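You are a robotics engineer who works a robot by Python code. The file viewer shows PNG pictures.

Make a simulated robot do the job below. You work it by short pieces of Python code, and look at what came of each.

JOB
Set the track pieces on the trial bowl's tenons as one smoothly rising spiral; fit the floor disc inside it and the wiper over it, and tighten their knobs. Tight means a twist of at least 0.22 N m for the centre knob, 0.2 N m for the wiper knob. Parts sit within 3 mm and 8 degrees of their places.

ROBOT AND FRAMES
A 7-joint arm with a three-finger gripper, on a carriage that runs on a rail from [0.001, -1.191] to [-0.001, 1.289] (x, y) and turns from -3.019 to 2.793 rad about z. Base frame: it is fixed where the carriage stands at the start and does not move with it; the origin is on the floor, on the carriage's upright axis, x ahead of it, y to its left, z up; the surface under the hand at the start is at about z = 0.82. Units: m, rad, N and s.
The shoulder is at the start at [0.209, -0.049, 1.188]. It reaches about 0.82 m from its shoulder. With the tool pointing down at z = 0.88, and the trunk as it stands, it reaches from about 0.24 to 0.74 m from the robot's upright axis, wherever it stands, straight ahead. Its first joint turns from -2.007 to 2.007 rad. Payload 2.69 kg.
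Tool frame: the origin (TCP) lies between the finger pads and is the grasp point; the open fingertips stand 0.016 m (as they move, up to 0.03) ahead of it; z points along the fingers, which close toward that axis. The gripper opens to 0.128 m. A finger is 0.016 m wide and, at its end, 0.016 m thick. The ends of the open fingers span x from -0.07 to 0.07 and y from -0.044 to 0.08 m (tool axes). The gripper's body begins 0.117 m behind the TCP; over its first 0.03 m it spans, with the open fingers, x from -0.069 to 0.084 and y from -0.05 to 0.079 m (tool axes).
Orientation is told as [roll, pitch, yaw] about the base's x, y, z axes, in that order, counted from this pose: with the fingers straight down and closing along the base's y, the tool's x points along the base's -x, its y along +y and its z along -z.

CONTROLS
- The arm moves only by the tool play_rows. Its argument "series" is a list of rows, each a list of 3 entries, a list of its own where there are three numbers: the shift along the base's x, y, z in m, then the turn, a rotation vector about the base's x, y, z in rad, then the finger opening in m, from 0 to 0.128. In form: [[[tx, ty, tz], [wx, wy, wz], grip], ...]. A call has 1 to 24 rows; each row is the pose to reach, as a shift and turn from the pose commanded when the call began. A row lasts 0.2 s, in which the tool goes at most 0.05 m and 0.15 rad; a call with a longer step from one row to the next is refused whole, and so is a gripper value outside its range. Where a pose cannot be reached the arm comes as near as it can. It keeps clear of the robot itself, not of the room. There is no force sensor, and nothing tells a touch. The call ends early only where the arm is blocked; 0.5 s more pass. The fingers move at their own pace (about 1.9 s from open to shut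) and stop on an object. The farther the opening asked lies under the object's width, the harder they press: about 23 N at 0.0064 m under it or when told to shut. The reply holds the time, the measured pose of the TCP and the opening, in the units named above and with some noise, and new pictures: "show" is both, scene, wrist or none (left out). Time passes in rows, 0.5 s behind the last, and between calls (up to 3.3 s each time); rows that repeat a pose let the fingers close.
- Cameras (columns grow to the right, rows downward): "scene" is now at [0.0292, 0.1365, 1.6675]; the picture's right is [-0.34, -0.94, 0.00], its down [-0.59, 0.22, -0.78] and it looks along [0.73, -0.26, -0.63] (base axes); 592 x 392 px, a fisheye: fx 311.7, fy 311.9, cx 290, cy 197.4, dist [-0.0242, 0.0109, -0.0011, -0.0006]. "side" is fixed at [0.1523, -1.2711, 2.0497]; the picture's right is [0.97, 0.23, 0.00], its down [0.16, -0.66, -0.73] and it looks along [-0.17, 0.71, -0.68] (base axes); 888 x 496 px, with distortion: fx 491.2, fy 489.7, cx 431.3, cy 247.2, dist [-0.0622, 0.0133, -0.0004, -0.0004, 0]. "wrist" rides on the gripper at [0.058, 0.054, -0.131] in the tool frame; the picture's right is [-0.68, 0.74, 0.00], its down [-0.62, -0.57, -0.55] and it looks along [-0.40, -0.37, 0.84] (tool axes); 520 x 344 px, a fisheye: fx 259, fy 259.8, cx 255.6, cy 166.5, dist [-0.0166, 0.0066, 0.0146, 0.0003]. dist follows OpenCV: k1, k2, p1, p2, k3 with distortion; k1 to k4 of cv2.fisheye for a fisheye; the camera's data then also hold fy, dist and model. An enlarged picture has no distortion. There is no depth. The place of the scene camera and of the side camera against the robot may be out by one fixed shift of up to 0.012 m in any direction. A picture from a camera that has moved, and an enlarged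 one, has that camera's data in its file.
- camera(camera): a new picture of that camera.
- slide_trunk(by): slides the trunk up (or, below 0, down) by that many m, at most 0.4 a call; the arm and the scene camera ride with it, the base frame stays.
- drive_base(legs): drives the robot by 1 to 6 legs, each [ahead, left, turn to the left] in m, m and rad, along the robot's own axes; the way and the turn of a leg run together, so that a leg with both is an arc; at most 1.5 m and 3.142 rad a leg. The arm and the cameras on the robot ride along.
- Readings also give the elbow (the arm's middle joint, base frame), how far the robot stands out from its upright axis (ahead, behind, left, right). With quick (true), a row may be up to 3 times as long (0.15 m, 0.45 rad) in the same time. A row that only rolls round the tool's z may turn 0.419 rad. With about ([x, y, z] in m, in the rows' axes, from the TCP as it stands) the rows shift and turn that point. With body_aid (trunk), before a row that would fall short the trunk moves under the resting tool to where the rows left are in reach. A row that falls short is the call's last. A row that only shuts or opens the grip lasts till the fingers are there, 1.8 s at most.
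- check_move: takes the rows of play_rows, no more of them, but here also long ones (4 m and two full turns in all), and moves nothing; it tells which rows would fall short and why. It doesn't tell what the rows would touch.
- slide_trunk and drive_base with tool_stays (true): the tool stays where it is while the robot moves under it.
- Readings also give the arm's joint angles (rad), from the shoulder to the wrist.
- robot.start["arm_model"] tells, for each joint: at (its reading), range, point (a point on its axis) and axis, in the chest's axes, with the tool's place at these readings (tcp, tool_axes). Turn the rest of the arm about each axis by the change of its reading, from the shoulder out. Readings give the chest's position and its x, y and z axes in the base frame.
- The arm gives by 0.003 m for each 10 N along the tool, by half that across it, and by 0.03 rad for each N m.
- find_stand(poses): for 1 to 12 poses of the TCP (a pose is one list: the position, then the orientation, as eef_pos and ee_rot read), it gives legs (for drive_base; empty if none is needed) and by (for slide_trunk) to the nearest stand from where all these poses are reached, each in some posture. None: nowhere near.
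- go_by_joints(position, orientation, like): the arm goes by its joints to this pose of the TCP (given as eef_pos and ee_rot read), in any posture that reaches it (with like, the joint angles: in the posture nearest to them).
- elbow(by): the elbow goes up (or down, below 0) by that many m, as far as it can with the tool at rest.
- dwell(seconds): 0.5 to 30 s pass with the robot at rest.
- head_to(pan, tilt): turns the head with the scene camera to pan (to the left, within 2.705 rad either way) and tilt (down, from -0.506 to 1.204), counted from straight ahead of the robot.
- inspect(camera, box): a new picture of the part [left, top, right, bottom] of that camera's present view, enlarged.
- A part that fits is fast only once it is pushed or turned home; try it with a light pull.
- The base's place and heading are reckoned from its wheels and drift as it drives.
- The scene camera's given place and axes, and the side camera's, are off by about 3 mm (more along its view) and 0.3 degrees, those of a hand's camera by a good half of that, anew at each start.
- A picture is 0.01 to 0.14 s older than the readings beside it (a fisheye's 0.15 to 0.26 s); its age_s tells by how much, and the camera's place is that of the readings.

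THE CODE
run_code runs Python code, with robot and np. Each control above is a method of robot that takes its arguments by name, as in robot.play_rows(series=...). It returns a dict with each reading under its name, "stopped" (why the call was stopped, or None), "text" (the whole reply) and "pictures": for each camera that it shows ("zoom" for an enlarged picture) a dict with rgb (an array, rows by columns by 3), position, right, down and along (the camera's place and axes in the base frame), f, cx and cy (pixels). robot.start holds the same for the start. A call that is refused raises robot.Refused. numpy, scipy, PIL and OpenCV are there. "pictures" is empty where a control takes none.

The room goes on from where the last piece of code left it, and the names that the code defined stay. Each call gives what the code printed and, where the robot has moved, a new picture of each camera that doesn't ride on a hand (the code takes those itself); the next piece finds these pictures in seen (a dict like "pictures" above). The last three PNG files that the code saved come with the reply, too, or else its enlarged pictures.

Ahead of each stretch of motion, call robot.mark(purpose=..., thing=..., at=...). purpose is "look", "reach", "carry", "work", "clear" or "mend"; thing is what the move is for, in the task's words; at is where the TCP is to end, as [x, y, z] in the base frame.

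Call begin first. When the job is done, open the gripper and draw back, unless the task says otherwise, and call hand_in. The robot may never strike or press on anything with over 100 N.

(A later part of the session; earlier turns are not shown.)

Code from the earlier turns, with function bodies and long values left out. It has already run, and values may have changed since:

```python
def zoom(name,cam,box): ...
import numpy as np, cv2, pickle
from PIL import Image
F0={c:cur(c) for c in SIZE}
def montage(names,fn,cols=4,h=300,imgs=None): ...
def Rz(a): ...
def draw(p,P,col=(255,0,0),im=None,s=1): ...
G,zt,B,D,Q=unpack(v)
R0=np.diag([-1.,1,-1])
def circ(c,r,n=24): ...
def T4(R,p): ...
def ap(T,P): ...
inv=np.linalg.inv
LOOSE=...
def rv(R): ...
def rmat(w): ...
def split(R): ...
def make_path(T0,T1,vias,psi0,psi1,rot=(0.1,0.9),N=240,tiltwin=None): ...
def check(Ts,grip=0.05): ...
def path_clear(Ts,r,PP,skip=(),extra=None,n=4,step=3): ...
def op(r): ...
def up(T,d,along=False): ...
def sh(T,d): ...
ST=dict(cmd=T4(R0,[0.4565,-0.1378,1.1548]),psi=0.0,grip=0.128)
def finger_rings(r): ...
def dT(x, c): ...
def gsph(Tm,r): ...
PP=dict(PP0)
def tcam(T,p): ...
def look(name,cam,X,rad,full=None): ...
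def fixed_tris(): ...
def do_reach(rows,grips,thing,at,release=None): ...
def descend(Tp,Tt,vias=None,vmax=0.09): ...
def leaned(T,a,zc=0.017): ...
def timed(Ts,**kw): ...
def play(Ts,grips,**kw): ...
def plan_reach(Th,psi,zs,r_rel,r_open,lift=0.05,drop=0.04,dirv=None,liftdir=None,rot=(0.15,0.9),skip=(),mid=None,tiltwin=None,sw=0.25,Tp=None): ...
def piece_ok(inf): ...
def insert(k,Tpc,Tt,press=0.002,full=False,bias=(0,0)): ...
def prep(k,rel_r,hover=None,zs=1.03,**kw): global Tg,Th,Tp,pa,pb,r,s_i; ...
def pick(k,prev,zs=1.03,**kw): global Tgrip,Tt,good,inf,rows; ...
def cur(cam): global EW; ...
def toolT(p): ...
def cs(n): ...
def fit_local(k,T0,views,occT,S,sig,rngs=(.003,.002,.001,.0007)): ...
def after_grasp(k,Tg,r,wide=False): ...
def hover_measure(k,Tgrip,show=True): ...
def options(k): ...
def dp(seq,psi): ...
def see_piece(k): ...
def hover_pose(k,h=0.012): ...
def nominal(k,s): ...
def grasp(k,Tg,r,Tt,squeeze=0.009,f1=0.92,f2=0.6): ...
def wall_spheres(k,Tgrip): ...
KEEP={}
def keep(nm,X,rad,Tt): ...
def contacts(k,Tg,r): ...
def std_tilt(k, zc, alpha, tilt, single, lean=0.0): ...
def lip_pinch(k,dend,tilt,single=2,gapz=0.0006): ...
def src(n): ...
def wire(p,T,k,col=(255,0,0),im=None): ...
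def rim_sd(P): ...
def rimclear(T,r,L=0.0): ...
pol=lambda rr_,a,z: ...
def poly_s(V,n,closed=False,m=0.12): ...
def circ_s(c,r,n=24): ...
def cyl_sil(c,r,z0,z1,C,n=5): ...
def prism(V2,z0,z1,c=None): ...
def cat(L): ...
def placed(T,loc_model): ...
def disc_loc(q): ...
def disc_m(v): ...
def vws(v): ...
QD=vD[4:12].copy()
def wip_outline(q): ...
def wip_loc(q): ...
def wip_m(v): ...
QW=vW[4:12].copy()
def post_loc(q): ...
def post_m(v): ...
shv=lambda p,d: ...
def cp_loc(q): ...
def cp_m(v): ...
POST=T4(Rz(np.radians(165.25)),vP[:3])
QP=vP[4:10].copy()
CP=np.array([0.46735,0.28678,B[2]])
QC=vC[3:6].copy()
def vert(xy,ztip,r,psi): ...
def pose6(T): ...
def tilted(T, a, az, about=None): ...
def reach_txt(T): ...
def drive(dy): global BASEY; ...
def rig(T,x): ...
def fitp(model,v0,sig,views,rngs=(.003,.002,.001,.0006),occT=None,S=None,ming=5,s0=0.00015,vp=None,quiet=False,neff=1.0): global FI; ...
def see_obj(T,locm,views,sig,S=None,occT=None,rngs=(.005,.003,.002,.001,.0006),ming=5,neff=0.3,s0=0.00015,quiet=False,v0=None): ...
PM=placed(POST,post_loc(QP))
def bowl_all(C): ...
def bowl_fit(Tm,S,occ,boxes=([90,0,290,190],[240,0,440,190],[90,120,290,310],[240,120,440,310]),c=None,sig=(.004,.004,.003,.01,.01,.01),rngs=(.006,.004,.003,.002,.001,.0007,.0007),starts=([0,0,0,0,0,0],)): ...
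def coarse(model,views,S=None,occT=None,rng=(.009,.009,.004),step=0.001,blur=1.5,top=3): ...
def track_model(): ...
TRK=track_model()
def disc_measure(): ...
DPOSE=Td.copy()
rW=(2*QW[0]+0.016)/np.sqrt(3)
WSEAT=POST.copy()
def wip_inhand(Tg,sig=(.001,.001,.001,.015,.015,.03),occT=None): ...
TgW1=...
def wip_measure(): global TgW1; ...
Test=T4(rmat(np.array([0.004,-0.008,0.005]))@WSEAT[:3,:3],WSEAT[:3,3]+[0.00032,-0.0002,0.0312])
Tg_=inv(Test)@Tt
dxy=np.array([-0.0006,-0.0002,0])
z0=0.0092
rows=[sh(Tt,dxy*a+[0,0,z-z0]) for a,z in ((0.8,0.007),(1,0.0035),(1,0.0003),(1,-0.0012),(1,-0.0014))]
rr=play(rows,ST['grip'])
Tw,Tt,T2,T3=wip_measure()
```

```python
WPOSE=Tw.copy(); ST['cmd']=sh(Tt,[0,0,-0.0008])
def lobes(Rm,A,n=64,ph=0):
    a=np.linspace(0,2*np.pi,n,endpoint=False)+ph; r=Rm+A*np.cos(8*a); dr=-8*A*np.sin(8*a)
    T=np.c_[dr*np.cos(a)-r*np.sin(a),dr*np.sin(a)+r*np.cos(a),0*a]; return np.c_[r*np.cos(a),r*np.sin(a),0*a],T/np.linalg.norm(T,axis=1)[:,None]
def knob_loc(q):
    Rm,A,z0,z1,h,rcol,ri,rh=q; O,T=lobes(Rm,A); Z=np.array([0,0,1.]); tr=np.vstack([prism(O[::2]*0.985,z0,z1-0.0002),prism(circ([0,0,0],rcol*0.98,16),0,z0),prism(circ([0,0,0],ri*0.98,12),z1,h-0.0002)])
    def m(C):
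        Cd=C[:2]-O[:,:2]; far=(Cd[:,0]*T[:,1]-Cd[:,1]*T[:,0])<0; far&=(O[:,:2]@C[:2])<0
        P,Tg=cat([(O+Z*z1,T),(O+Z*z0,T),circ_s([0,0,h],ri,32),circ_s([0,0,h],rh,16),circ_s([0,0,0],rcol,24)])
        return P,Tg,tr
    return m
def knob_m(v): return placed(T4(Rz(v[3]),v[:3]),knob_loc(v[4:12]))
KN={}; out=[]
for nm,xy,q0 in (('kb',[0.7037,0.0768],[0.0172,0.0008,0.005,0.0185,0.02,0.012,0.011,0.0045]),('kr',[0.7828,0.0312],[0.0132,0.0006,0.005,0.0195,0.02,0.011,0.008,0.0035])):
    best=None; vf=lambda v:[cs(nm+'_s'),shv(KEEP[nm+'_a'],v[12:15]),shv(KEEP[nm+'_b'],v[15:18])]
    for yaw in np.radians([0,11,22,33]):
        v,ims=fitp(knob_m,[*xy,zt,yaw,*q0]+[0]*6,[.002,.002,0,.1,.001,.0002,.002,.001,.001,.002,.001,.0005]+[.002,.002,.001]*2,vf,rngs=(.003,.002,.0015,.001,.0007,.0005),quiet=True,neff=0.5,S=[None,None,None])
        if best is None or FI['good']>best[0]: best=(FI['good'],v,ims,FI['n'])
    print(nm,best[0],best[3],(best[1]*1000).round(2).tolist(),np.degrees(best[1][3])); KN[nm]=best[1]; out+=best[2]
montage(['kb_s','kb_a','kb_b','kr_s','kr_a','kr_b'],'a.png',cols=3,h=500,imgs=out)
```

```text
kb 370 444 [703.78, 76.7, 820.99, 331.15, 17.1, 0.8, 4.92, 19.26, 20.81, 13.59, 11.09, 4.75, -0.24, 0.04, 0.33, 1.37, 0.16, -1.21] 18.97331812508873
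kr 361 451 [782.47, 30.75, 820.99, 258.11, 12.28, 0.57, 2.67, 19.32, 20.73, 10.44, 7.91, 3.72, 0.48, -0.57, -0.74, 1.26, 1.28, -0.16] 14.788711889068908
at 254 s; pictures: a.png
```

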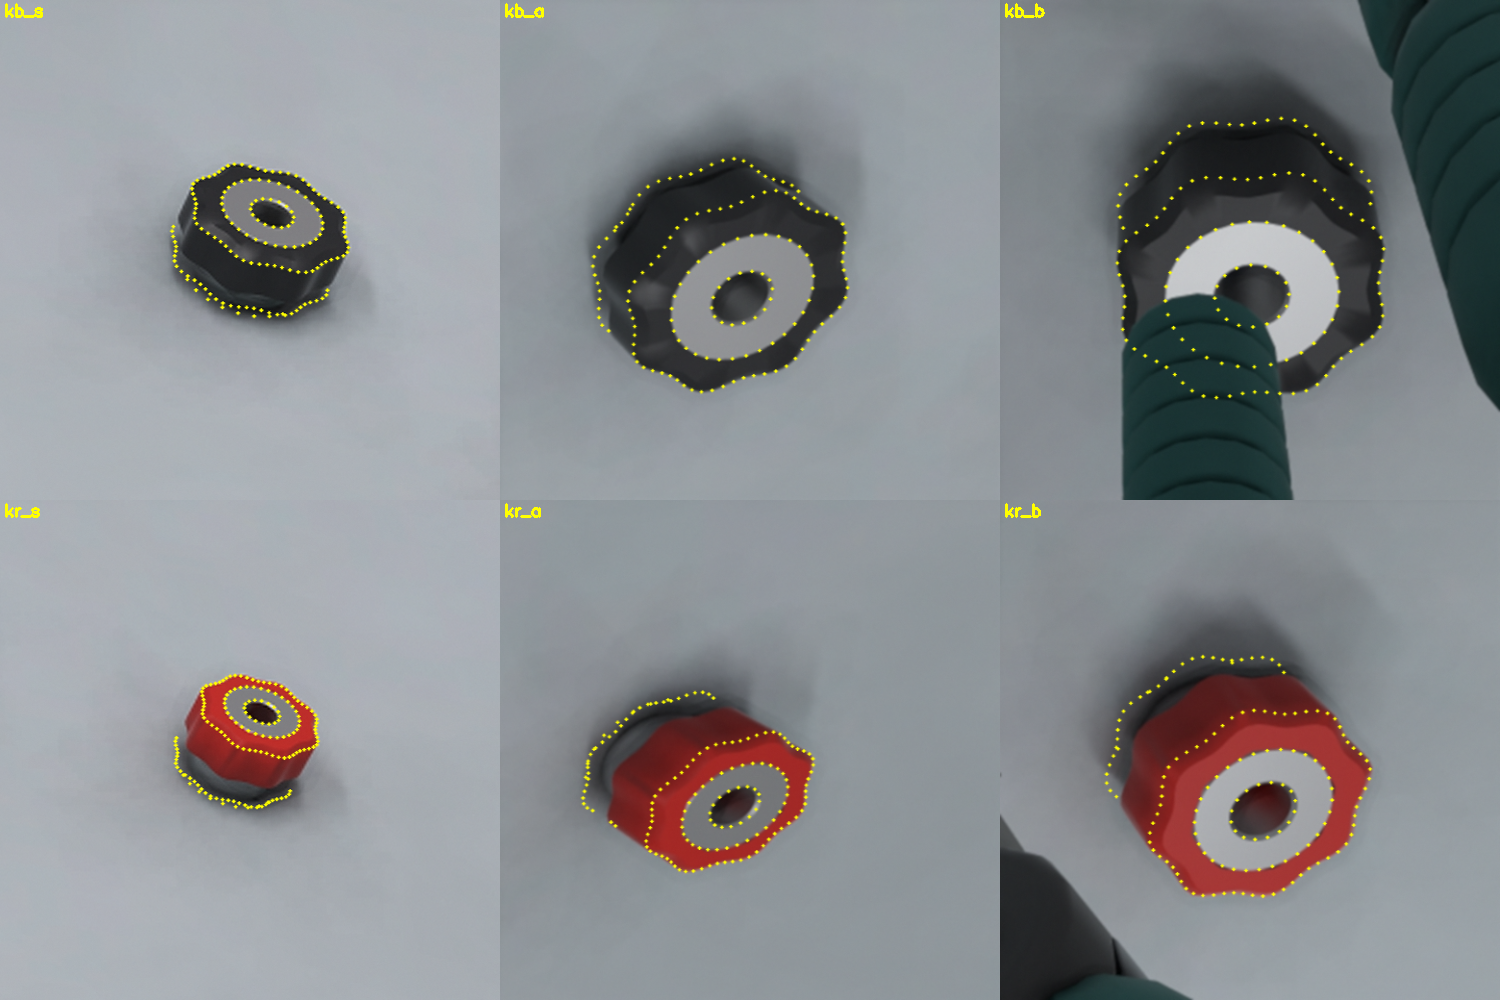

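```python
out=[]
for nm in ('kb','kr'):
    v0=KN[nm].copy(); v0[6]=0.009; v0[9]=0.0125 if nm=='kb' else 0.0095; vf=lambda v:[cs(nm+'_s'),shv(KEEP[nm+'_a'],v[12:15]),shv(KEEP[nm+'_b'],v[15:18])]
    v,ims=fitp(knob_m,v0,[.001,.001,0,.05,.0005,.0002,.0007,.0005,.0005,.0007,.0005,.0003]+[.001,.001,.001]*2,vf,rngs=(.001,.0007,.0005,.0005),neff=0.5); KN[nm]=v; out+=ims
montage(['kb_s','kb_a','kb_b','kr_s','kr_a','kr_b'],'a.png',cols=3,h=440,imgs=out)
KB=T4(Rz(KN['kb'][3]),KN['kb'][:3]); QB=KN['kb'][4:12].copy(); KR=T4(Rz(KN['kr'][3]),KN['kr'][:3]); QR=KN['kr'][4:12].copy()
for i,x in enumerate((0.0,0.014,0.028,0.04)): LOOSE['w%d'%i]=(ap(WSEAT,[x,max(0,x-0.025),0]),0.014,0.014)
rB=0.0172+0.008; pa=np.radians(np.degrees(KN['kb'][3])+22.5-90+150); print(np.degrees(pa))
Tp=vert(KB[:2,3],zt+0.0055,rB,pa); kbl=LOOSE.pop('kb')
rows,grips,good=plan_reach(up(Tp,0.034),pa,1.025,rW+0.005,rB+0.007,lift=0.03,drop=0.04,Tp=Tp,sw=0.35,mid=[np.array([0.665,0.16,1.04])]); print(good)
```

```text
vis 459 found 407 good 398 med 0.036  v [703.79, 76.63, 820.99, 332.28, 17.08, 0.8, 9.33, 19.33, 20.88, 13.2, 11.07, 4.74, -0.1, -0.22, 0.09, 1.08, -0.2, -1.74]  sd [0.08, 0.2, 0.0, 3.71, 0.03, 0.02, 0.19, 0.18, 0.18, 0.13, 0.03, 0.04, 0.18, 0.38, 0.47, 0.2, 0.28, 0.4]
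vis 468 found 419 good 405 med 0.071  v [782.57, 31.05, 820.99, 261.58, 12.31, 0.55, 8.94, 19.05, 20.52, 9.71, 7.89, 3.75, 0.52, -0.17, -0.91, 1.23, 0.54, -1.76]  sd [0.06, 0.12, 0.0, 5.94, 0.03, 0.03, 0.13, 0.12, 0.12, 0.08, 0.03, 0.04, 0.33, 0.43, 0.52, 0.08, 0.32, 0.45]
101.53839285046416
clear [(-0.2, 'w1', 0.0), (-0.1, 'w2', 0.0), (0.8, 'w0', 0.0), (2.3, 'w3', 0.0)] 
 mid [(11.3, 'wpost', 0.01), (23.3, 'w0', 0.06), (25.7, 'w1', 0.01)]
18 every row is in reach
False
at 254 s; pictures: scene, side, a.png
```

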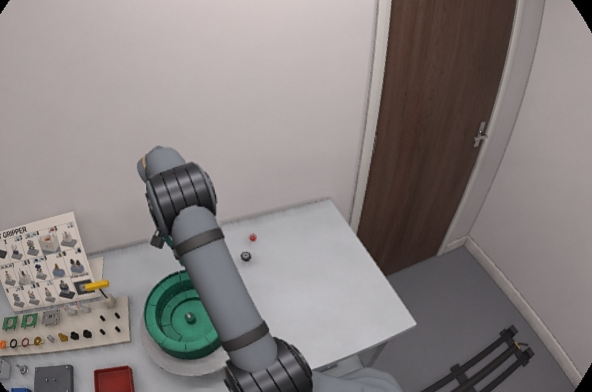

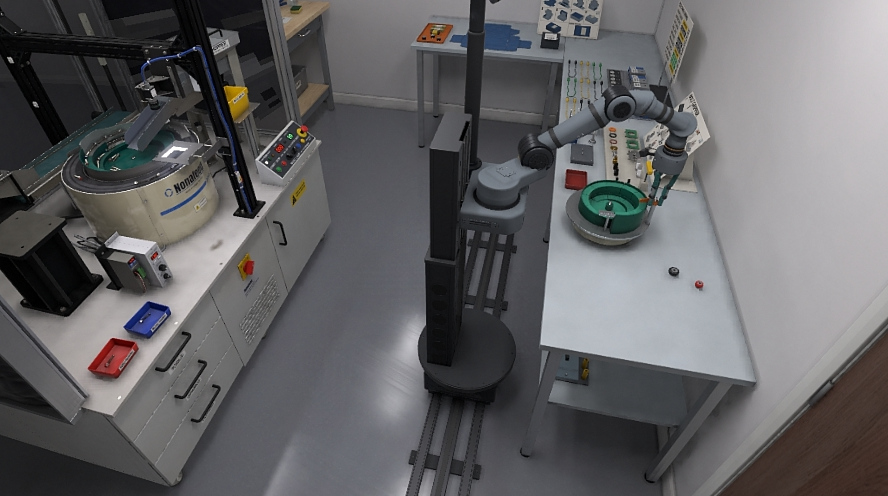

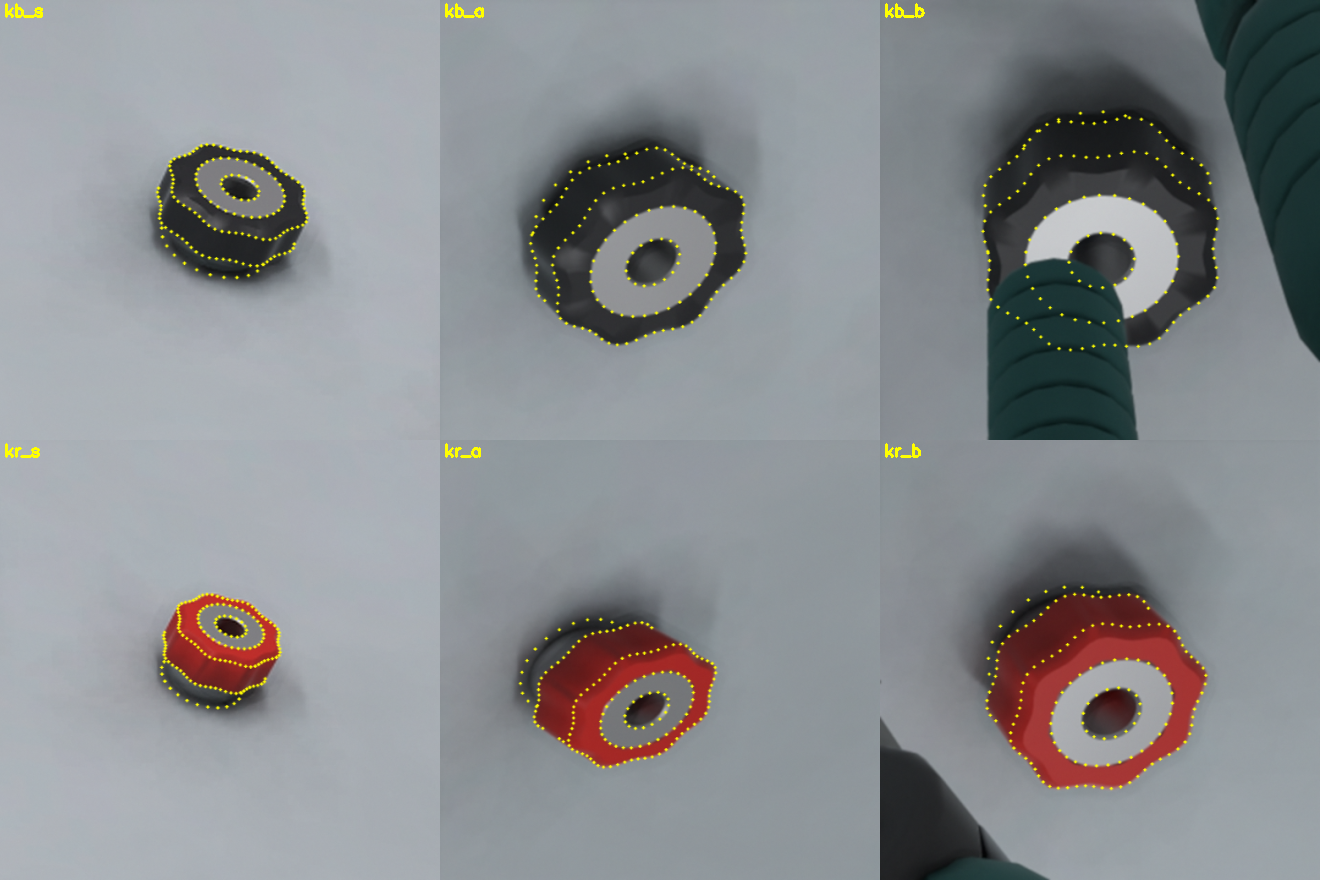

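```python
def knob_loc(q):
    Rm,A,z0,z1,h,rcol,ri,rh=q; O,T=lobes(Rm,A); Z=np.array([0,0,1.]); tr=np.vstack([prism(O[::2]*0.985,z0,z1-0.0002),prism(circ([0,0,0],ri*0.98,12),z1,h-0.0002)])
    P,Tg=cat([(O+Z*z1,T),(O+Z*z0,T),circ_s([0,0,h],ri,32),circ_s([0,0,h],rh,16)])
    def m(C):
        return P,Tg,tr
    return m
rr=do_reach(rows,grips,'centre knob',Tp[:3,3],release='wiper'); print(rr['stopped'],rr["joints allow a turn about the tool's z of"])
Fw=cur('wrist'); Tm=toolT(Fw); rc=rr['opening']/2+0.008; S=gsph(Tm,rc)
look('ih','wrist',ap(KB,[0,0,0.014]),0.03,Fw)
s=coarse(placed(KB,knob_loc(QB)),[cs('ih')],S,None,rng=(.006,.006,0))
Tk,ims=see_obj(KB,knob_loc(QB),[cs('ih')],[.004,.004,.002,.005,.005,.03],S=S,rngs=(.0015,.001,.0006,.0005),v0=s)
Tt=sh(Tm,KB[:3,3]-Tk[:3,3]); print('true-cmd',((Tt[:3,3]-ST['cmd'][:3,3])*1000).round(2))
look('g','side',ap(KB,[0,0,0.03]),0.04,F0['side']); look('s','side',ap(WSEAT,[0.01,0,0.005]),0.035,F0['side'])
T2,ims3=see_obj(WSEAT,wip_loc(QW),[cs('s')],[.0005,.0005,.001,.05,.05,.05],rngs=(.003,.002,.001,.0006,.0005),neff=0.3,occT=PM(np.array([0,0,2.]))[2])
montage(['ih','g','wiper'],'a.png',cols=3,h=480,imgs=ims+[np.asarray(draw(cs('g'),ap(Tt,finger_rings(rc))))]+ims3)
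```

```text
t 254.7 rows 1 err mm [ 1.31 -0.5  -0.84] mrad [ 8.1 10.2  0.7] open 0.0358 q [-0.845, 0.621, 0.792, 1.232, -0.386, 1.335, -0.377] chest 1.1886
t 258.8 rows 18 err mm [ 0.78 -0.94  0.05] mrad [-5.8  4.5  1.3] open 0.0485 q [-0.253, 0.246, 1.169, 0.997, -0.321, 1.15, -2.077] chest 1.1891
None [5.411, -1.047]
coarse [([-1.0, 1.0, 0.0], 311), ([-1.0, 2.0, 0.0], 273), ([0.0, 1.0, 0.0], 241)]
vis 145 found 142 good 139 med 0.024  v [-0.8, 1.26, 0.7, 1.92, -2.31, -3.23]  sd [0.11, 0.15, 0.3, 4.1, 4.15, 6.76]
true-cmd [ 0.8  -1.26 -0.7 ]
vis 136 found 132 good 129 med 0.086  v [0.38, -0.04, 0.44, 6.62, -83.14, -3.07]  sd [0.15, 0.45, 0.32, 6.44, 3.5, 5.08]
at 259 s; pictures: scene, side, a.png
```

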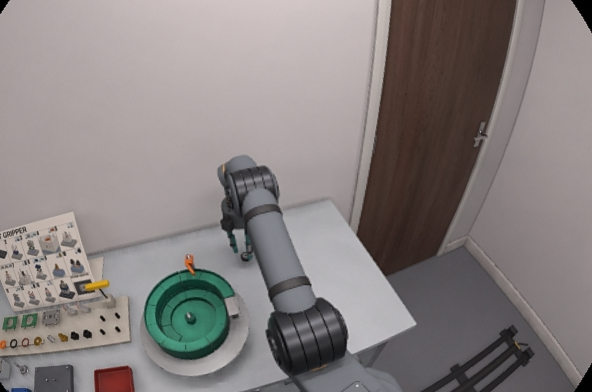

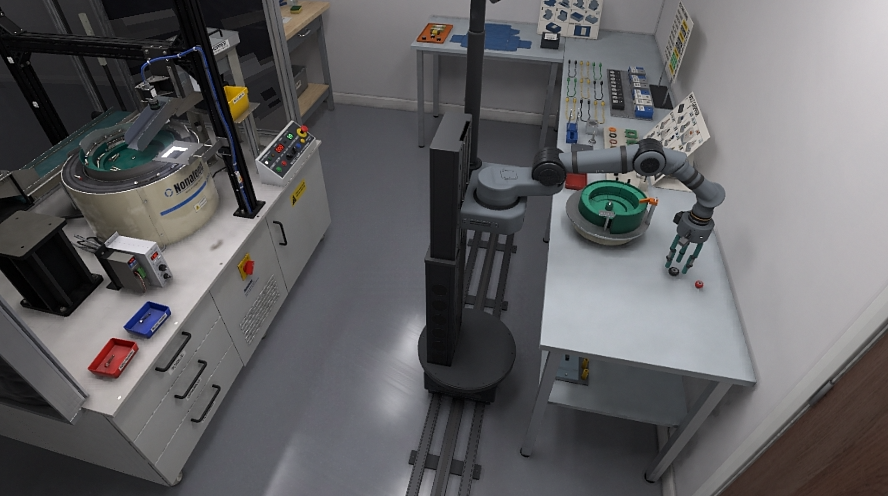

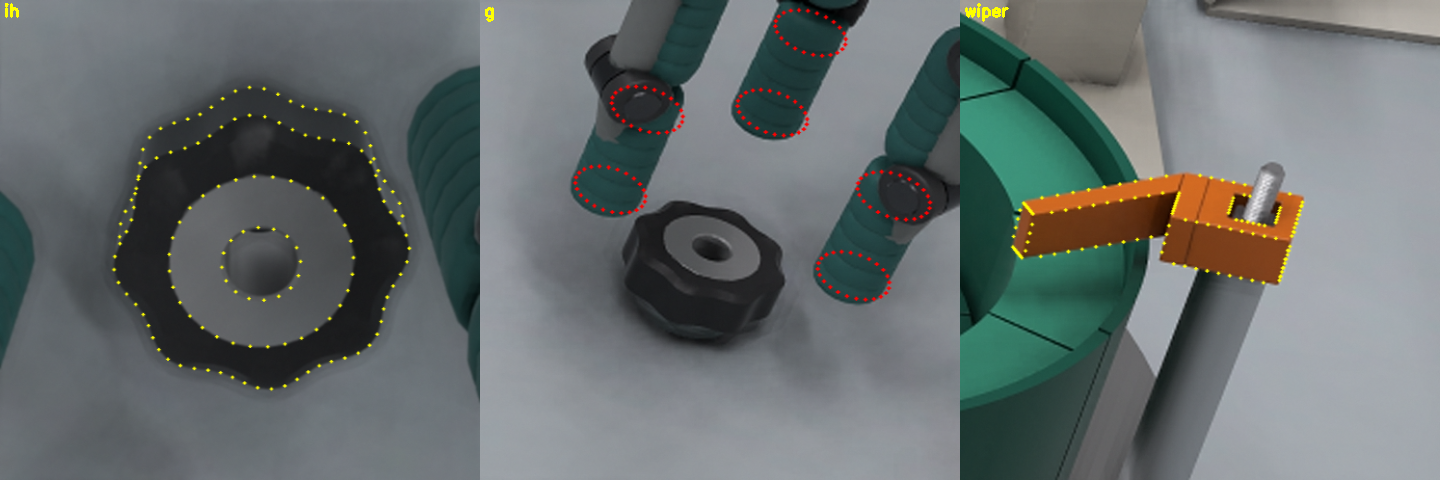

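```python
d=np.array([0,0,1.]); h=Tt[2,3]-Tp[2,3]
Ts,rows=descend(Tp,Tt,[Tp[:3,3]+d*h*0.9,Tp[:3,3]+d*h*0.6,Tp[:3,3]+d*h*0.3],vmax=0.07); t=check(rows); print(len(rows),t)
def knob_inhand(Tg,Q,sig=(.001,.001,.001,.02,.02,.06),rngs=(.0015,.001,.0006,.0005),occT=None):
    Fw=cur('wrist'); Tm=toolT(Fw); S=gsph(Tm,ST['r']['opening']/2+0.008); T0=Tm@inv(Tg)
    look('ih','wrist',ap(T0,[0,0,0.014]),0.03,Fw)
    Tk,ims=see_obj(T0,knob_loc(Q),[cs('ih')],sig,S=S,rngs=rngs,occT=occT); e=inv(Tm)@Tk
    print('knob in tool mm',(e[:3,3]*1000).round(2),'top',(ap(e,[0,0,Q[4]])*1000).round(2),'axis',(e[:3,2]*1000).round(1)[:2]); return Tk,Tm,S,Fw,ims
if t.startswith('every'):
    robot.mark(purpose='reach',thing='centre knob',at=Tp[:3,3].tolist())
    rr=play(rows+[rows[-1]],[ST['grip']]*len(rows)+[op(rB)-0.010]); print(rr['stopped'],rr['opening'],op(rB))
    Tk,Tm,S,Fw,ims=knob_inhand(inv(KB)@Tp,QB); TgK=inv(Tk)@Tm
    Image.fromarray(ims[0]).save('a.png')
    pb=np.radians(166.5); zb=CP[2]+QC[1]+0.005; Tend=T4(Rz(pb)@R0,[CP[0],CP[1],zb+TgK[2,3]]); p0=ST['cmd'][:3,3]; p1=Tend[:3,3]
    Ts,_=make_path(ST['cmd'],Tend,[p0+[0,0,0.04],p0+[-0.02,0.005,0.14],np.array([0.59,0.13,1.06]),np.array([0.5,0.24,1.06]),p1+[0,0,0.045],p1+[0,0,0.02]],ST['psi'],pb,rot=(0.15,0.85))
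    Pk=np.vstack([circ([0,0,0],0.013,12),circ([0,0,0.009],0.018,12)]); exK=np.c_[ap(inv(TgK),Pk),np.zeros(len(Pk)),np.full(len(Pk),5)]
    print(path_clear(Ts[3:],rB,PP,(),exK,n=4,step=2),'\n',path_clear(Ts[40:-30],rB,PP,(),exK,n=4,step=2))
    rows,u=timed(Ts,tail=True,v_end=0.05,zone=0.01,v_start=0.1,vmax=0.24); print(len(rows),check(rows))
```

```text
4 every row is in reach
t 260.7 rows 5 err mm [-0.83  1.39 -0.35] mrad [-4.6  3.7  2.3] open 0.034 q [-0.251, 0.243, 1.248, 0.977, -0.3, 1.082, -2.053] chest 1.1891
None 0.034 0.0344
vis 103 found 88 good 76 med 0.051  v [0.49, -0.31, 0.57, 0.27, -0.84, -37.92]  sd [0.26, 0.28, 0.41, 7.75, 10.07, 12.23]
knob in tool mm [ 0.41 -0.42 32.55] top [ 0.41 -0.4  11.66] axis [0.1 0.9]
[(6.7, 'table', 0.0), (9.5, 'cpost', 1.0), (20.6, 'hub', 1.0), (29.1, 'w3', 0.76)] 
 [(29.1, 'w3', 0.84), (39.2, 'w2', 0.83), (42.4, 'p14', 0.64), (42.7, 'p15', 0.67)]
17 every row is in reach
at 261 s; pictures: scene, side, a.png
```

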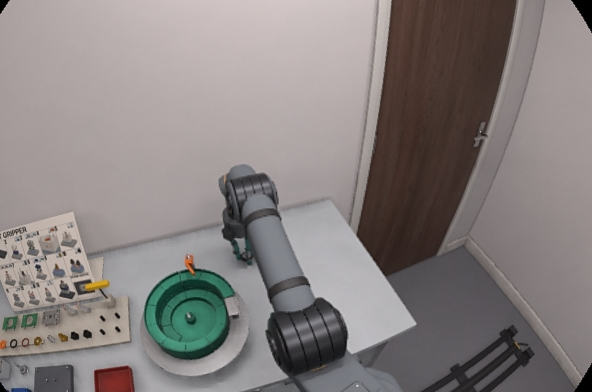

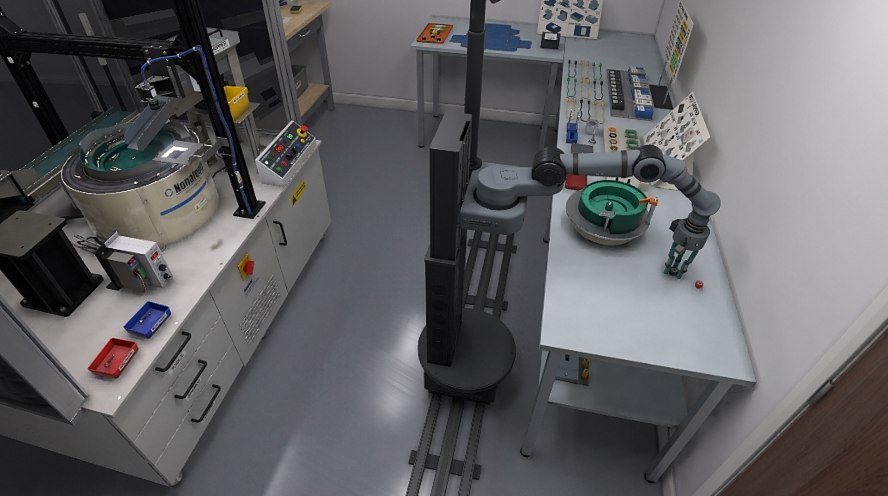

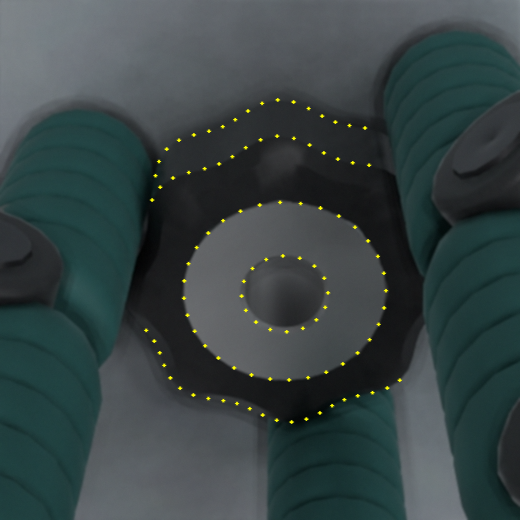

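```python
robot.mark(purpose='carry',thing='centre knob',at=(Tend[:3,3]-[0,0,0.008]).tolist())
rr=play(rows,ST['grip']); print(rr['stopped'],rr['opening'],rr["joints allow a turn about the tool's z of"])
DM=placed(DPOSE,disc_loc(QD))
def knob_measure(Q,axis_pt,zseat,sig=(.0005,.0005,.0007,.01,.01,.05),crs=.004,side=True):
    global TgK
    Tk,Tm,S,Fw,ims=knob_inhand(TgK,Q,sig=sig); TgK=inv(Tk)@Tm
    occ=np.vstack([placed(Tk,knob_loc(Q))(np.zeros(3))[2],placed(WSEAT,wip_loc(QW))(np.zeros(3))[2],DM(np.array([0,0,2.]))[2]])
    for j,bxx in enumerate(([90,0,290,190],[240,0,440,190],[90,120,290,310],[240,120,440,310])): zoom('bw%d'%j,'wrist',bxx)['cam']='wrist'
    s=coarse(bowl_all,[cs('bw%d'%j) for j in range(4)],S,occ,rng=(crs,crs,crs))
    dB,ims2=bowl_fit(Tm,S,occ,c=Tk[:3,3],starts=[s],rngs=(.002,.0015,.001,.0007,.0007))
    Tk=inv(dB)@Tk; Tt=inv(dB)@Tm; o=np.r_[axis_pt[:2],zseat]
    rel=lambda T:'%s tilt %s yaw %.1f'%(((T[:3,3]-o)*1000).round(2),(T[:2,2]*1000).round(1),np.degrees(np.arctan2(T[1,0],T[0,0])))
    print('wrist: knob rel seat mm',rel(Tk),'| tool',((Tt[:3,3]-o)*1000).round(2),'axis',(Tt[:2,2]*1000).round(1),'true-cmd z %.2f'%((Tt[2,3]-ST['cmd'][2,3])*1000))
    look('s','side',ap(Tk,[0,0,0.008]),0.03,F0['side']); St=gsph(Tt,ST['r']['opening']/2+0.008)
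    T2,ims3=see_obj(Tk,knob_loc(Q),[cs('s')],[.001,.0004,.001,.01,.01,.05],S=St,occT=np.vstack([TRK[2],fixed_tris()[:24]]),rngs=(.0015,.001,.0006,.0005),neff=0.2); print('side : knob rel seat mm',rel(T2))
    montage(['ih','b0','b1','side','b2','b3'],'a.png',cols=3,h=480,imgs=[ims[0],ims2[0],ims2[1],ims3[0],ims2[2],ims2[3]])
    return Tk,Tt,T2
ZB=CP[2]+0.0333
Tk,Tt,T2=knob_measure(QB,CP,ZB)
```

```text
t 264.3 rows 17 err mm [1.13 0.08 0.35] mrad [-9.7 -3.   1.5] open 0.034 q [-0.658, 0.147, 0.44, 2.059, -0.208, 0.75, -2.58] chest 1.1877
None 0.034 [5.934, -0.524]
vis 102 found 97 good 93 med 0.025  v [0.04, 0.07, 0.13, -1.81, 0.01, -5.25]  sd [0.16, 0.21, 0.31, 6.33, 6.7, 10.31]
knob in tool mm [ 0.43 -0.5  32.42] top [ 0.42 -0.51 11.54] axis [-0.3 -0.9]
coarse [([1.0, 1.0, -2.0], 2413), ([1.0, 1.0, -1.0], 2264), ([2.0, 1.0, -2.0], 2236)]
vis 770 found 722 good 660 med 0.145  v [0.93, 0.28, -2.11, 11.89, -7.57, -4.98]  sd [0.04, 0.05, 0.04, 0.76, 0.64, 0.53]
wrist: knob rel seat mm [-0.38  0.12 23.54] tilt [ 7.4 12.8] yaw 81.8 | tool [-0.67  0.12 55.97] axis [ -7.5 -11.9] true-cmd z 2.13
vis 62 found 60 good 57 med 0.062  v [0.06, -0.2, -1.78, 3.79, -3.67, 6.97]  sd [0.17, 0.38, 0.3, 7.63, 6.33, 15.84]
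side : knob rel seat mm [-0.32 -0.08 21.76] tilt [3.7 9.1] yaw 82.2
at 264 s; pictures: scene, side, a.png
```

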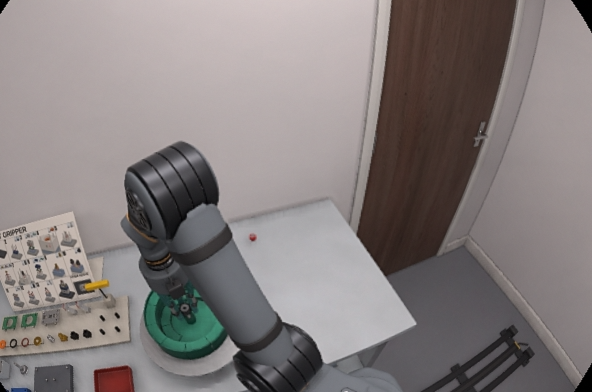

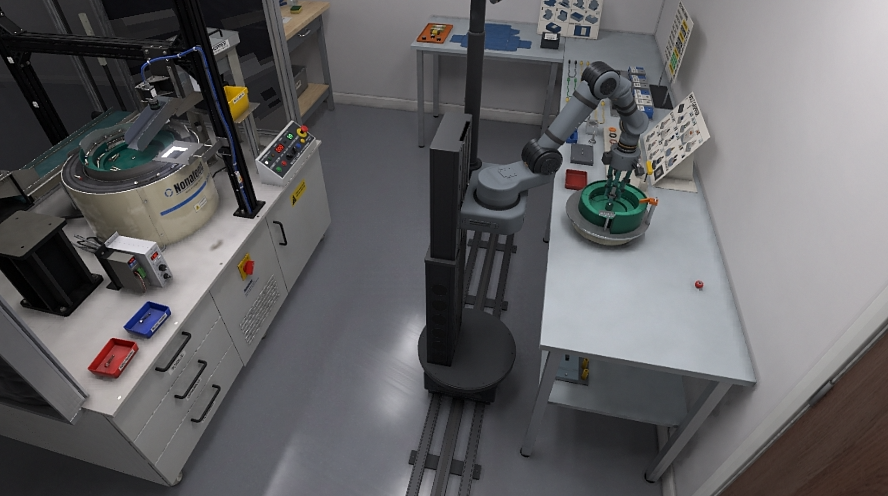

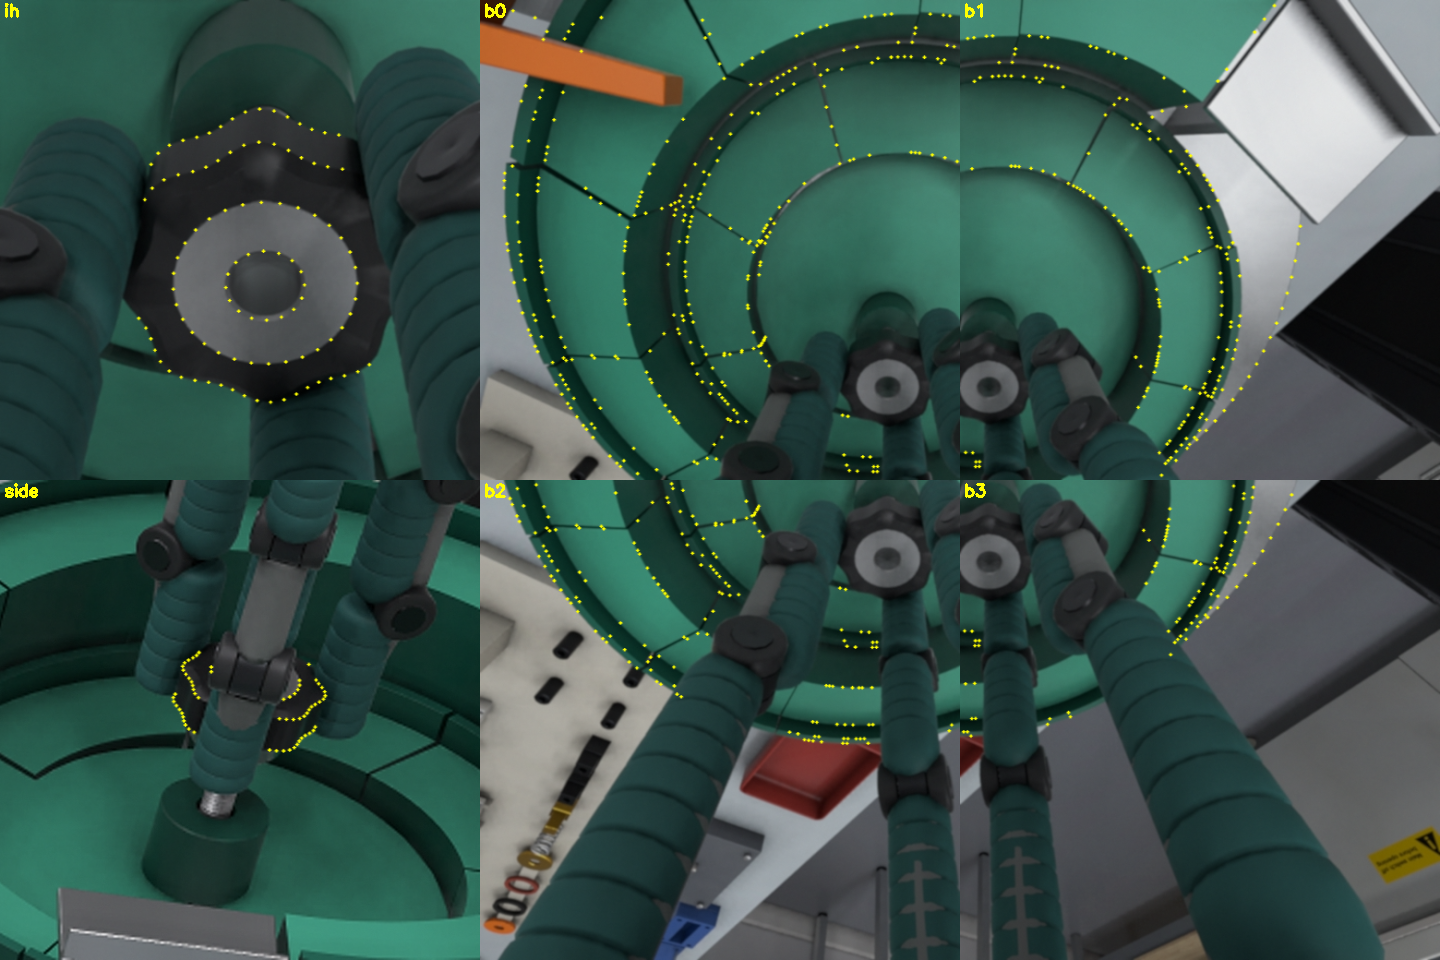

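```python
Tk0=dT(np.r_[0,0,-0.0015,0.002,-0.002,0],Tk[:3,3])@Tk; Tt0=Tk0@TgK; ST['cmd']=Tt0
psi=split(Tt0[:3,:3])[1]; Rv=Rz(psi)@R0; kin=inv(TgK)[:3,3]
def knob_tool(psi,axis_pt,z,ecc=1.0):
    R=Rz(psi)@R0; return T4(R,np.r_[axis_pt[:2],z]-R@np.r_[kin[:2]*ecc,kin[2]])
Tend=knob_tool(psi,CP,ZB+0.0125)
def mix(T0,T1,a,z):
    T=T4(rmat(rv(T1[:3,:3]@T0[:3,:3].T)*a)@T0[:3,:3],[0,0,0]); k0=ap(T0,kin); k1=ap(T1,kin); k=k0+(k1-k0)*a; k[2]=z; T[:3,3]=k-T[:3,:3]@kin; return T
rows=[mix(Tt0,Tend,a,ZB+z) for a,z in ((0.7,0.0205),(1,0.018),(1,0.0155),(1,0.0133),(1,0.0126),(1,0.0125))]
rr=play(rows,ST['grip']); print(rr['stopped'],rr['opening'],rr['eef_pos'])
Tk,Tt,T2=knob_measure(QB,CP,ZB)
```

```text
t 265.6 rows 6 err mm [1.67 0.07 0.98] mrad [-0.5 -7.2 -3.5] open 0.034 q [-0.654, 0.148, 0.461, 2.082, -0.182, 0.691, -2.576] chest 1.1877
None 0.034 [0.4648, 0.2841, 0.9783]
vis 102 found 99 good 97 med 0.022  v [0.04, 0.02, -0.09, -1.37, -1.0, 0.47]  sd [0.16, 0.21, 0.31, 6.21, 6.61, 10.0]
knob in tool mm [ 0.46 -0.53 32.51] top [ 0.42 -0.57 11.63] axis [-1.6 -2. ]
coarse [([0.0, 0.0, 1.0], 2551), ([0.0, 0.0, 0.0], 2328), ([0.0, 1.0, 0.0], 2249)]
vis 757 found 699 good 648 med 0.132  v [-0.17, 0.03, 0.69, 3.87, -3.08, 0.01]  sd [0.04, 0.04, 0.04, 0.73, 0.66, 0.56]
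wrist: knob rel seat mm [ 0.2  -0.01 11.72] tilt [2.  6.2] yaw 81.8 | tool [-0.27 -0.29 44.23] axis [-3.1 -3.9] true-cmd z -0.68
vis 61 found 60 good 56 med 0.070  v [-0.14, -0.06, -0.54, 3.09, -1.18, 4.97]  sd [0.17, 0.38, 0.31, 7.62, 6.38, 15.58]
side : knob rel seat mm [ 0.06 -0.06 11.18] tilt [0.8 3.1] yaw 82.1
at 266 s; pictures: scene, side, a.png
```

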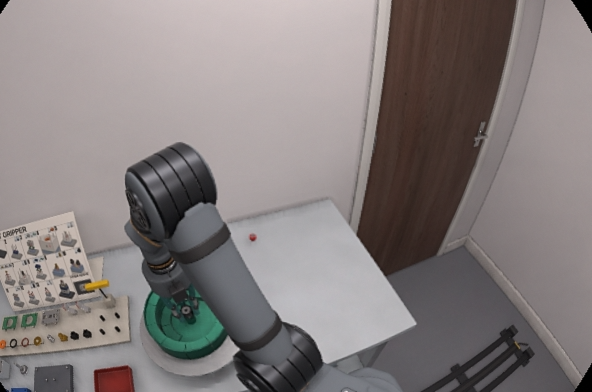

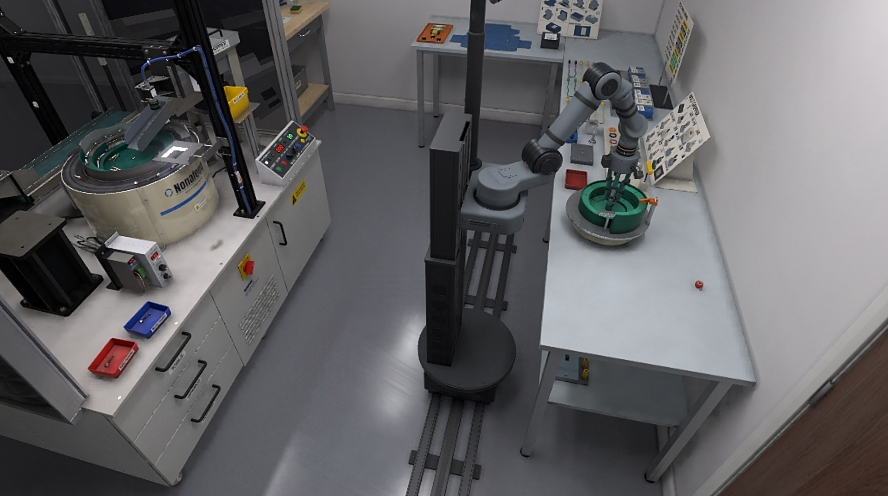

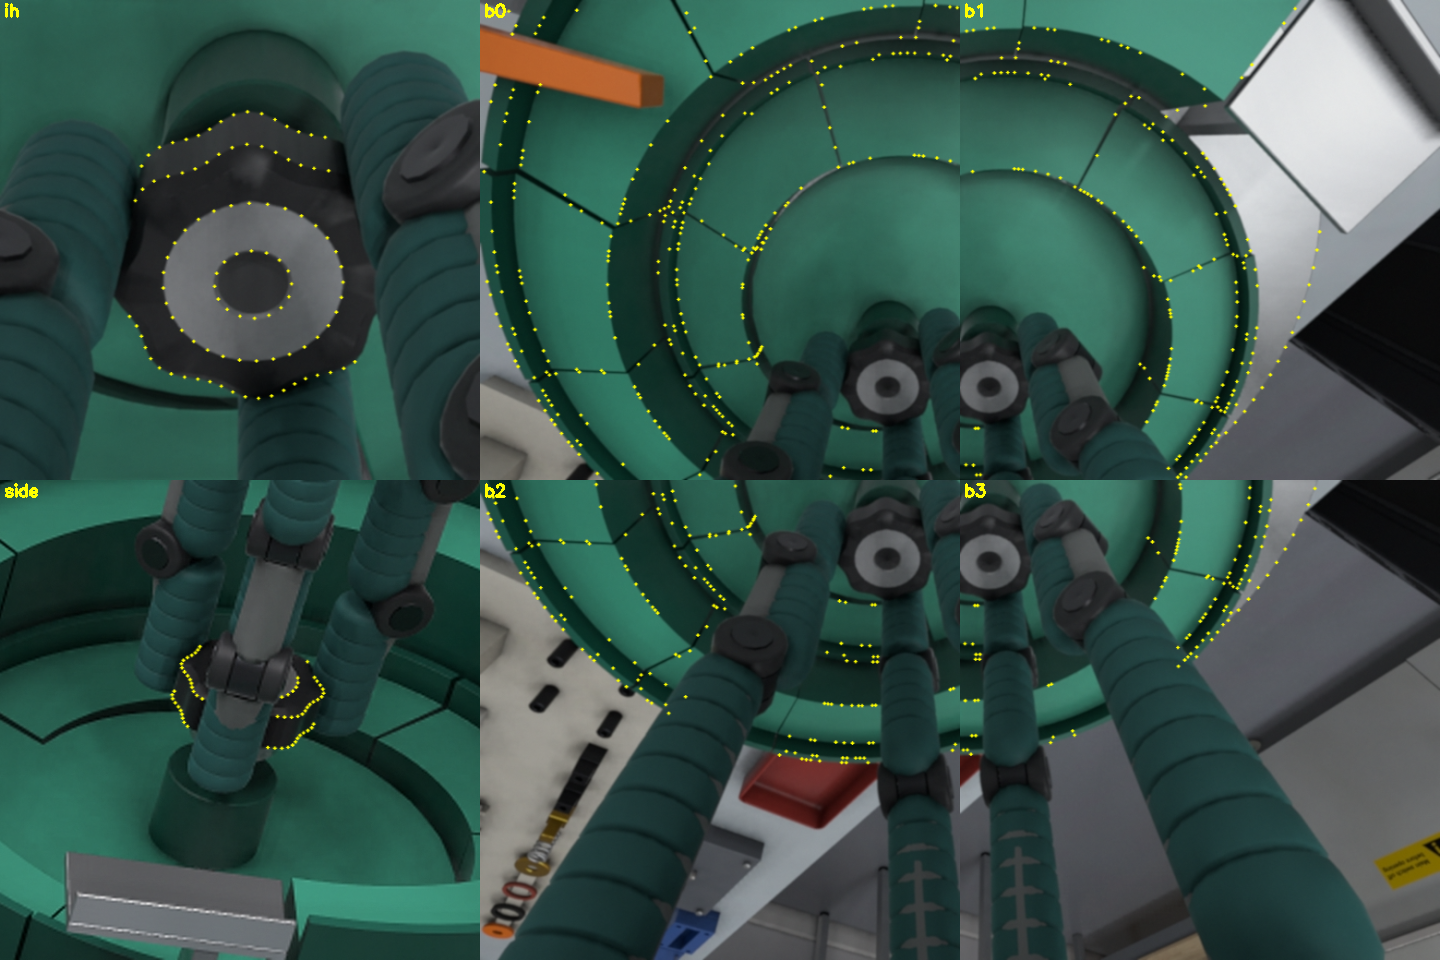

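```python
Tt0=sh(Tt,[0,0,-0.0002]); ST['cmd']=Tt0; kin=inv(TgK)[:3,3]; z0=ap(Tt0,kin)[2]-ZB; print(z0)
Tend=knob_tool(psi,CP,ZB+0.005)
rows=[mix(Tt0,Tend,a,ZB+z) for a,z in ((0.6,0.0098),(1,0.0075),(1,0.0056),(1,0.005))]
r0_=ST['r']; rr=play(rows,ST['grip']); print(rr['stopped'],rr['opening'],rr['eef_pos'])
Tk,Tt,T2=knob_measure(QB,CP,ZB,sig=(.0005,.0005,.002,.01,.01,.05),crs=.005)
```

```text
0.011518392623645402
t 266.6 rows 4 err mm [ 1.62 -0.8   1.08] mrad [  5.2 -13.7  -3.4] open 0.034 q [-0.658, 0.152, 0.468, 2.105, -0.169, 0.644, -2.564] chest 1.1877
None 0.034 [0.4647, 0.2832, 0.971]
vis 103 found 99 good 97 med 0.021  v [0.02, 0.01, 0.0, -0.11, -0.34, 0.22]  sd [0.16, 0.22, 0.33, 6.25, 6.6, 9.91]
knob in tool mm [ 0.47 -0.54 32.51] top [ 0.43 -0.58 11.63] axis [-2. -2.]
coarse [([0.0, -1.0, -1.0], 2253), ([-1.0, 0.0, -1.0], 2183), ([0.0, 0.0, -2.0], 2181)]
vis 727 found 672 good 623 med 0.128  v [-0.04, -0.27, -1.26, -0.95, 9.65, 0.07]  sd [0.04, 0.04, 0.04, 0.74, 0.66, 0.58]
wrist: knob rel seat mm [0.05 0.28 6.27] tilt [-11.1   1.5] yaw 81.8 | tool [-0.85 -0.17 38.77] axis [9.7 1. ] true-cmd z 1.26
vis 59 found 58 good 55 med 0.069  v [0.18, -0.16, -1.39, 2.25, 5.7, -2.29]  sd [0.16, 0.38, 0.3, 7.37, 6.54, 16.05]
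side : knob rel seat mm [0.22 0.12 4.88] tilt [-5.4 -0.8] yaw 81.7
at 267 s; pictures: scene, side, a.png
```

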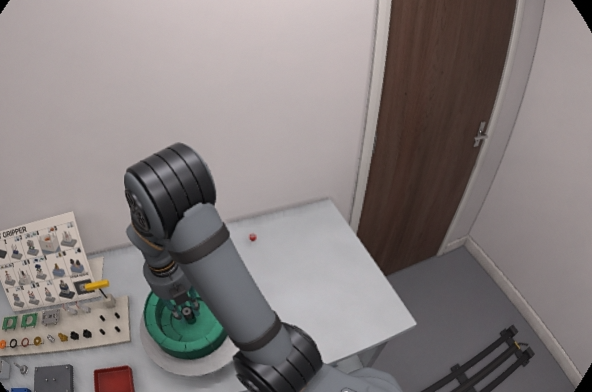

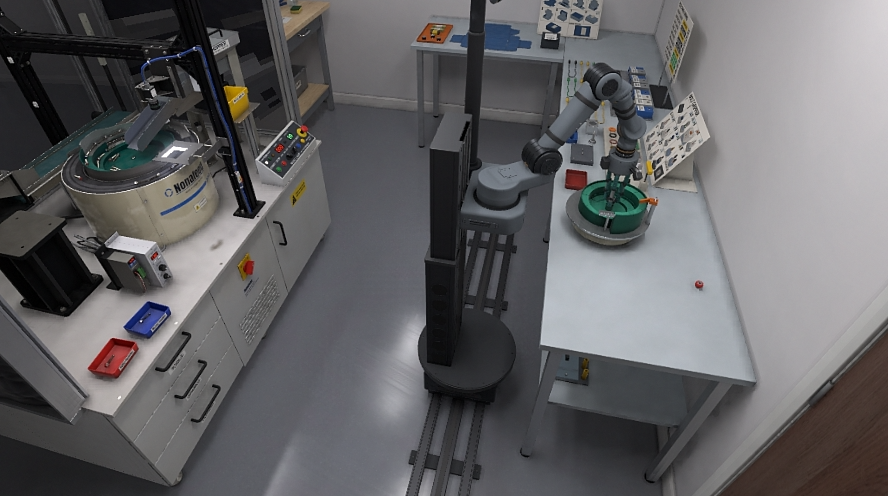

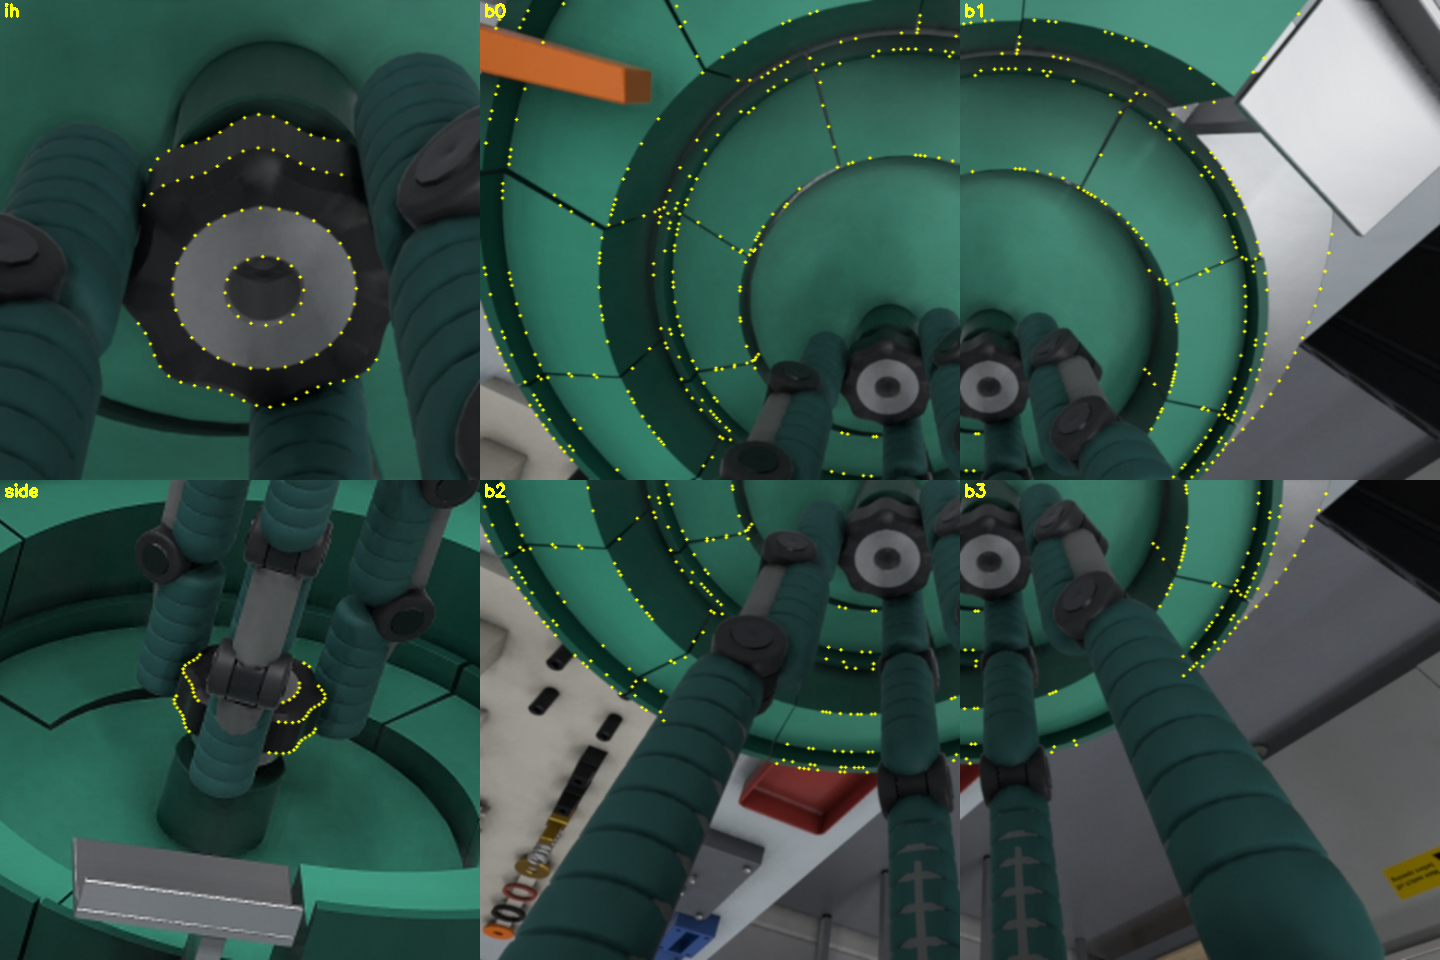

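```python
Tt0=dT(np.r_[0,0,-0.0012,0,0.006,0],Tk[:3,3])@Tt; ST['cmd']=Tt0; kin=inv(TgK)[:3,3]; z0=ap(Tt0,kin)[2]-ZB; print(z0)
Tend=knob_tool(psi,CP,ZB)
rows=[mix(Tt0,Tend,a,ZB+z) for a,z in ((0.6,0.0032),(1,0.0012),(1,0.0001),(1,0.0))]
r0_=ST['r']; rr=play(rows,ST['grip']); print(rr['stopped'],rr['opening'],rr['eef_pos'])
Tk,Tt,T2=knob_measure(QB,CP,ZB,sig=(.0005,.0005,.002,.01,.01,.05),crs=.005)
```

```text
0.005066814937920605
t 267.5 rows 4 err mm [ 1.64 -0.89  6.08] mrad [  7.4 -13.2  -1.4] open 0.034 q [-0.653, 0.148, 0.475, 2.098, -0.164, 0.648, -2.573] chest 1.1883
None 0.034 [0.4647, 0.2831, 0.971]
vis 103 found 99 good 97 med 0.023  v [-0.05, 0.01, -0.04, -2.47, 4.39, -9.21]  sd [0.17, 0.22, 0.33, 6.28, 6.62, 10.11]
knob in tool mm [ 0.42 -0.54 32.55] top [ 0.45 -0.65 11.67] axis [ 1.8 -5.4]
coarse [([-1.0, 0.0, -5.0], 2234), ([0.0, 0.0, -5.0], 2047), ([0.0, -1.0, -5.0], 2016)]
vis 706 found 655 good 610 med 0.128  v [-0.46, -0.02, -5.5, -3.42, 4.24, -0.65]  sd [0.04, 0.04, 0.04, 0.74, 0.66, 0.58]
wrist: knob rel seat mm [0.38 0.02 5.46] tilt [-1.3  1.5] yaw 81.4 | tool [-0.28 -0.53 38.01] axis [4.2 3.4] true-cmd z 5.49
vis 60 found 57 good 54 med 0.062  v [-0.24, -0.05, -0.52, 1.1, -1.5, -2.31]  sd [0.16, 0.38, 0.31, 7.62, 6.45, 15.73]
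side : knob rel seat mm [ 0.15 -0.03  4.94] tilt [-2.8  0.4] yaw 81.2
at 268 s; pictures: scene, side, a.png
```

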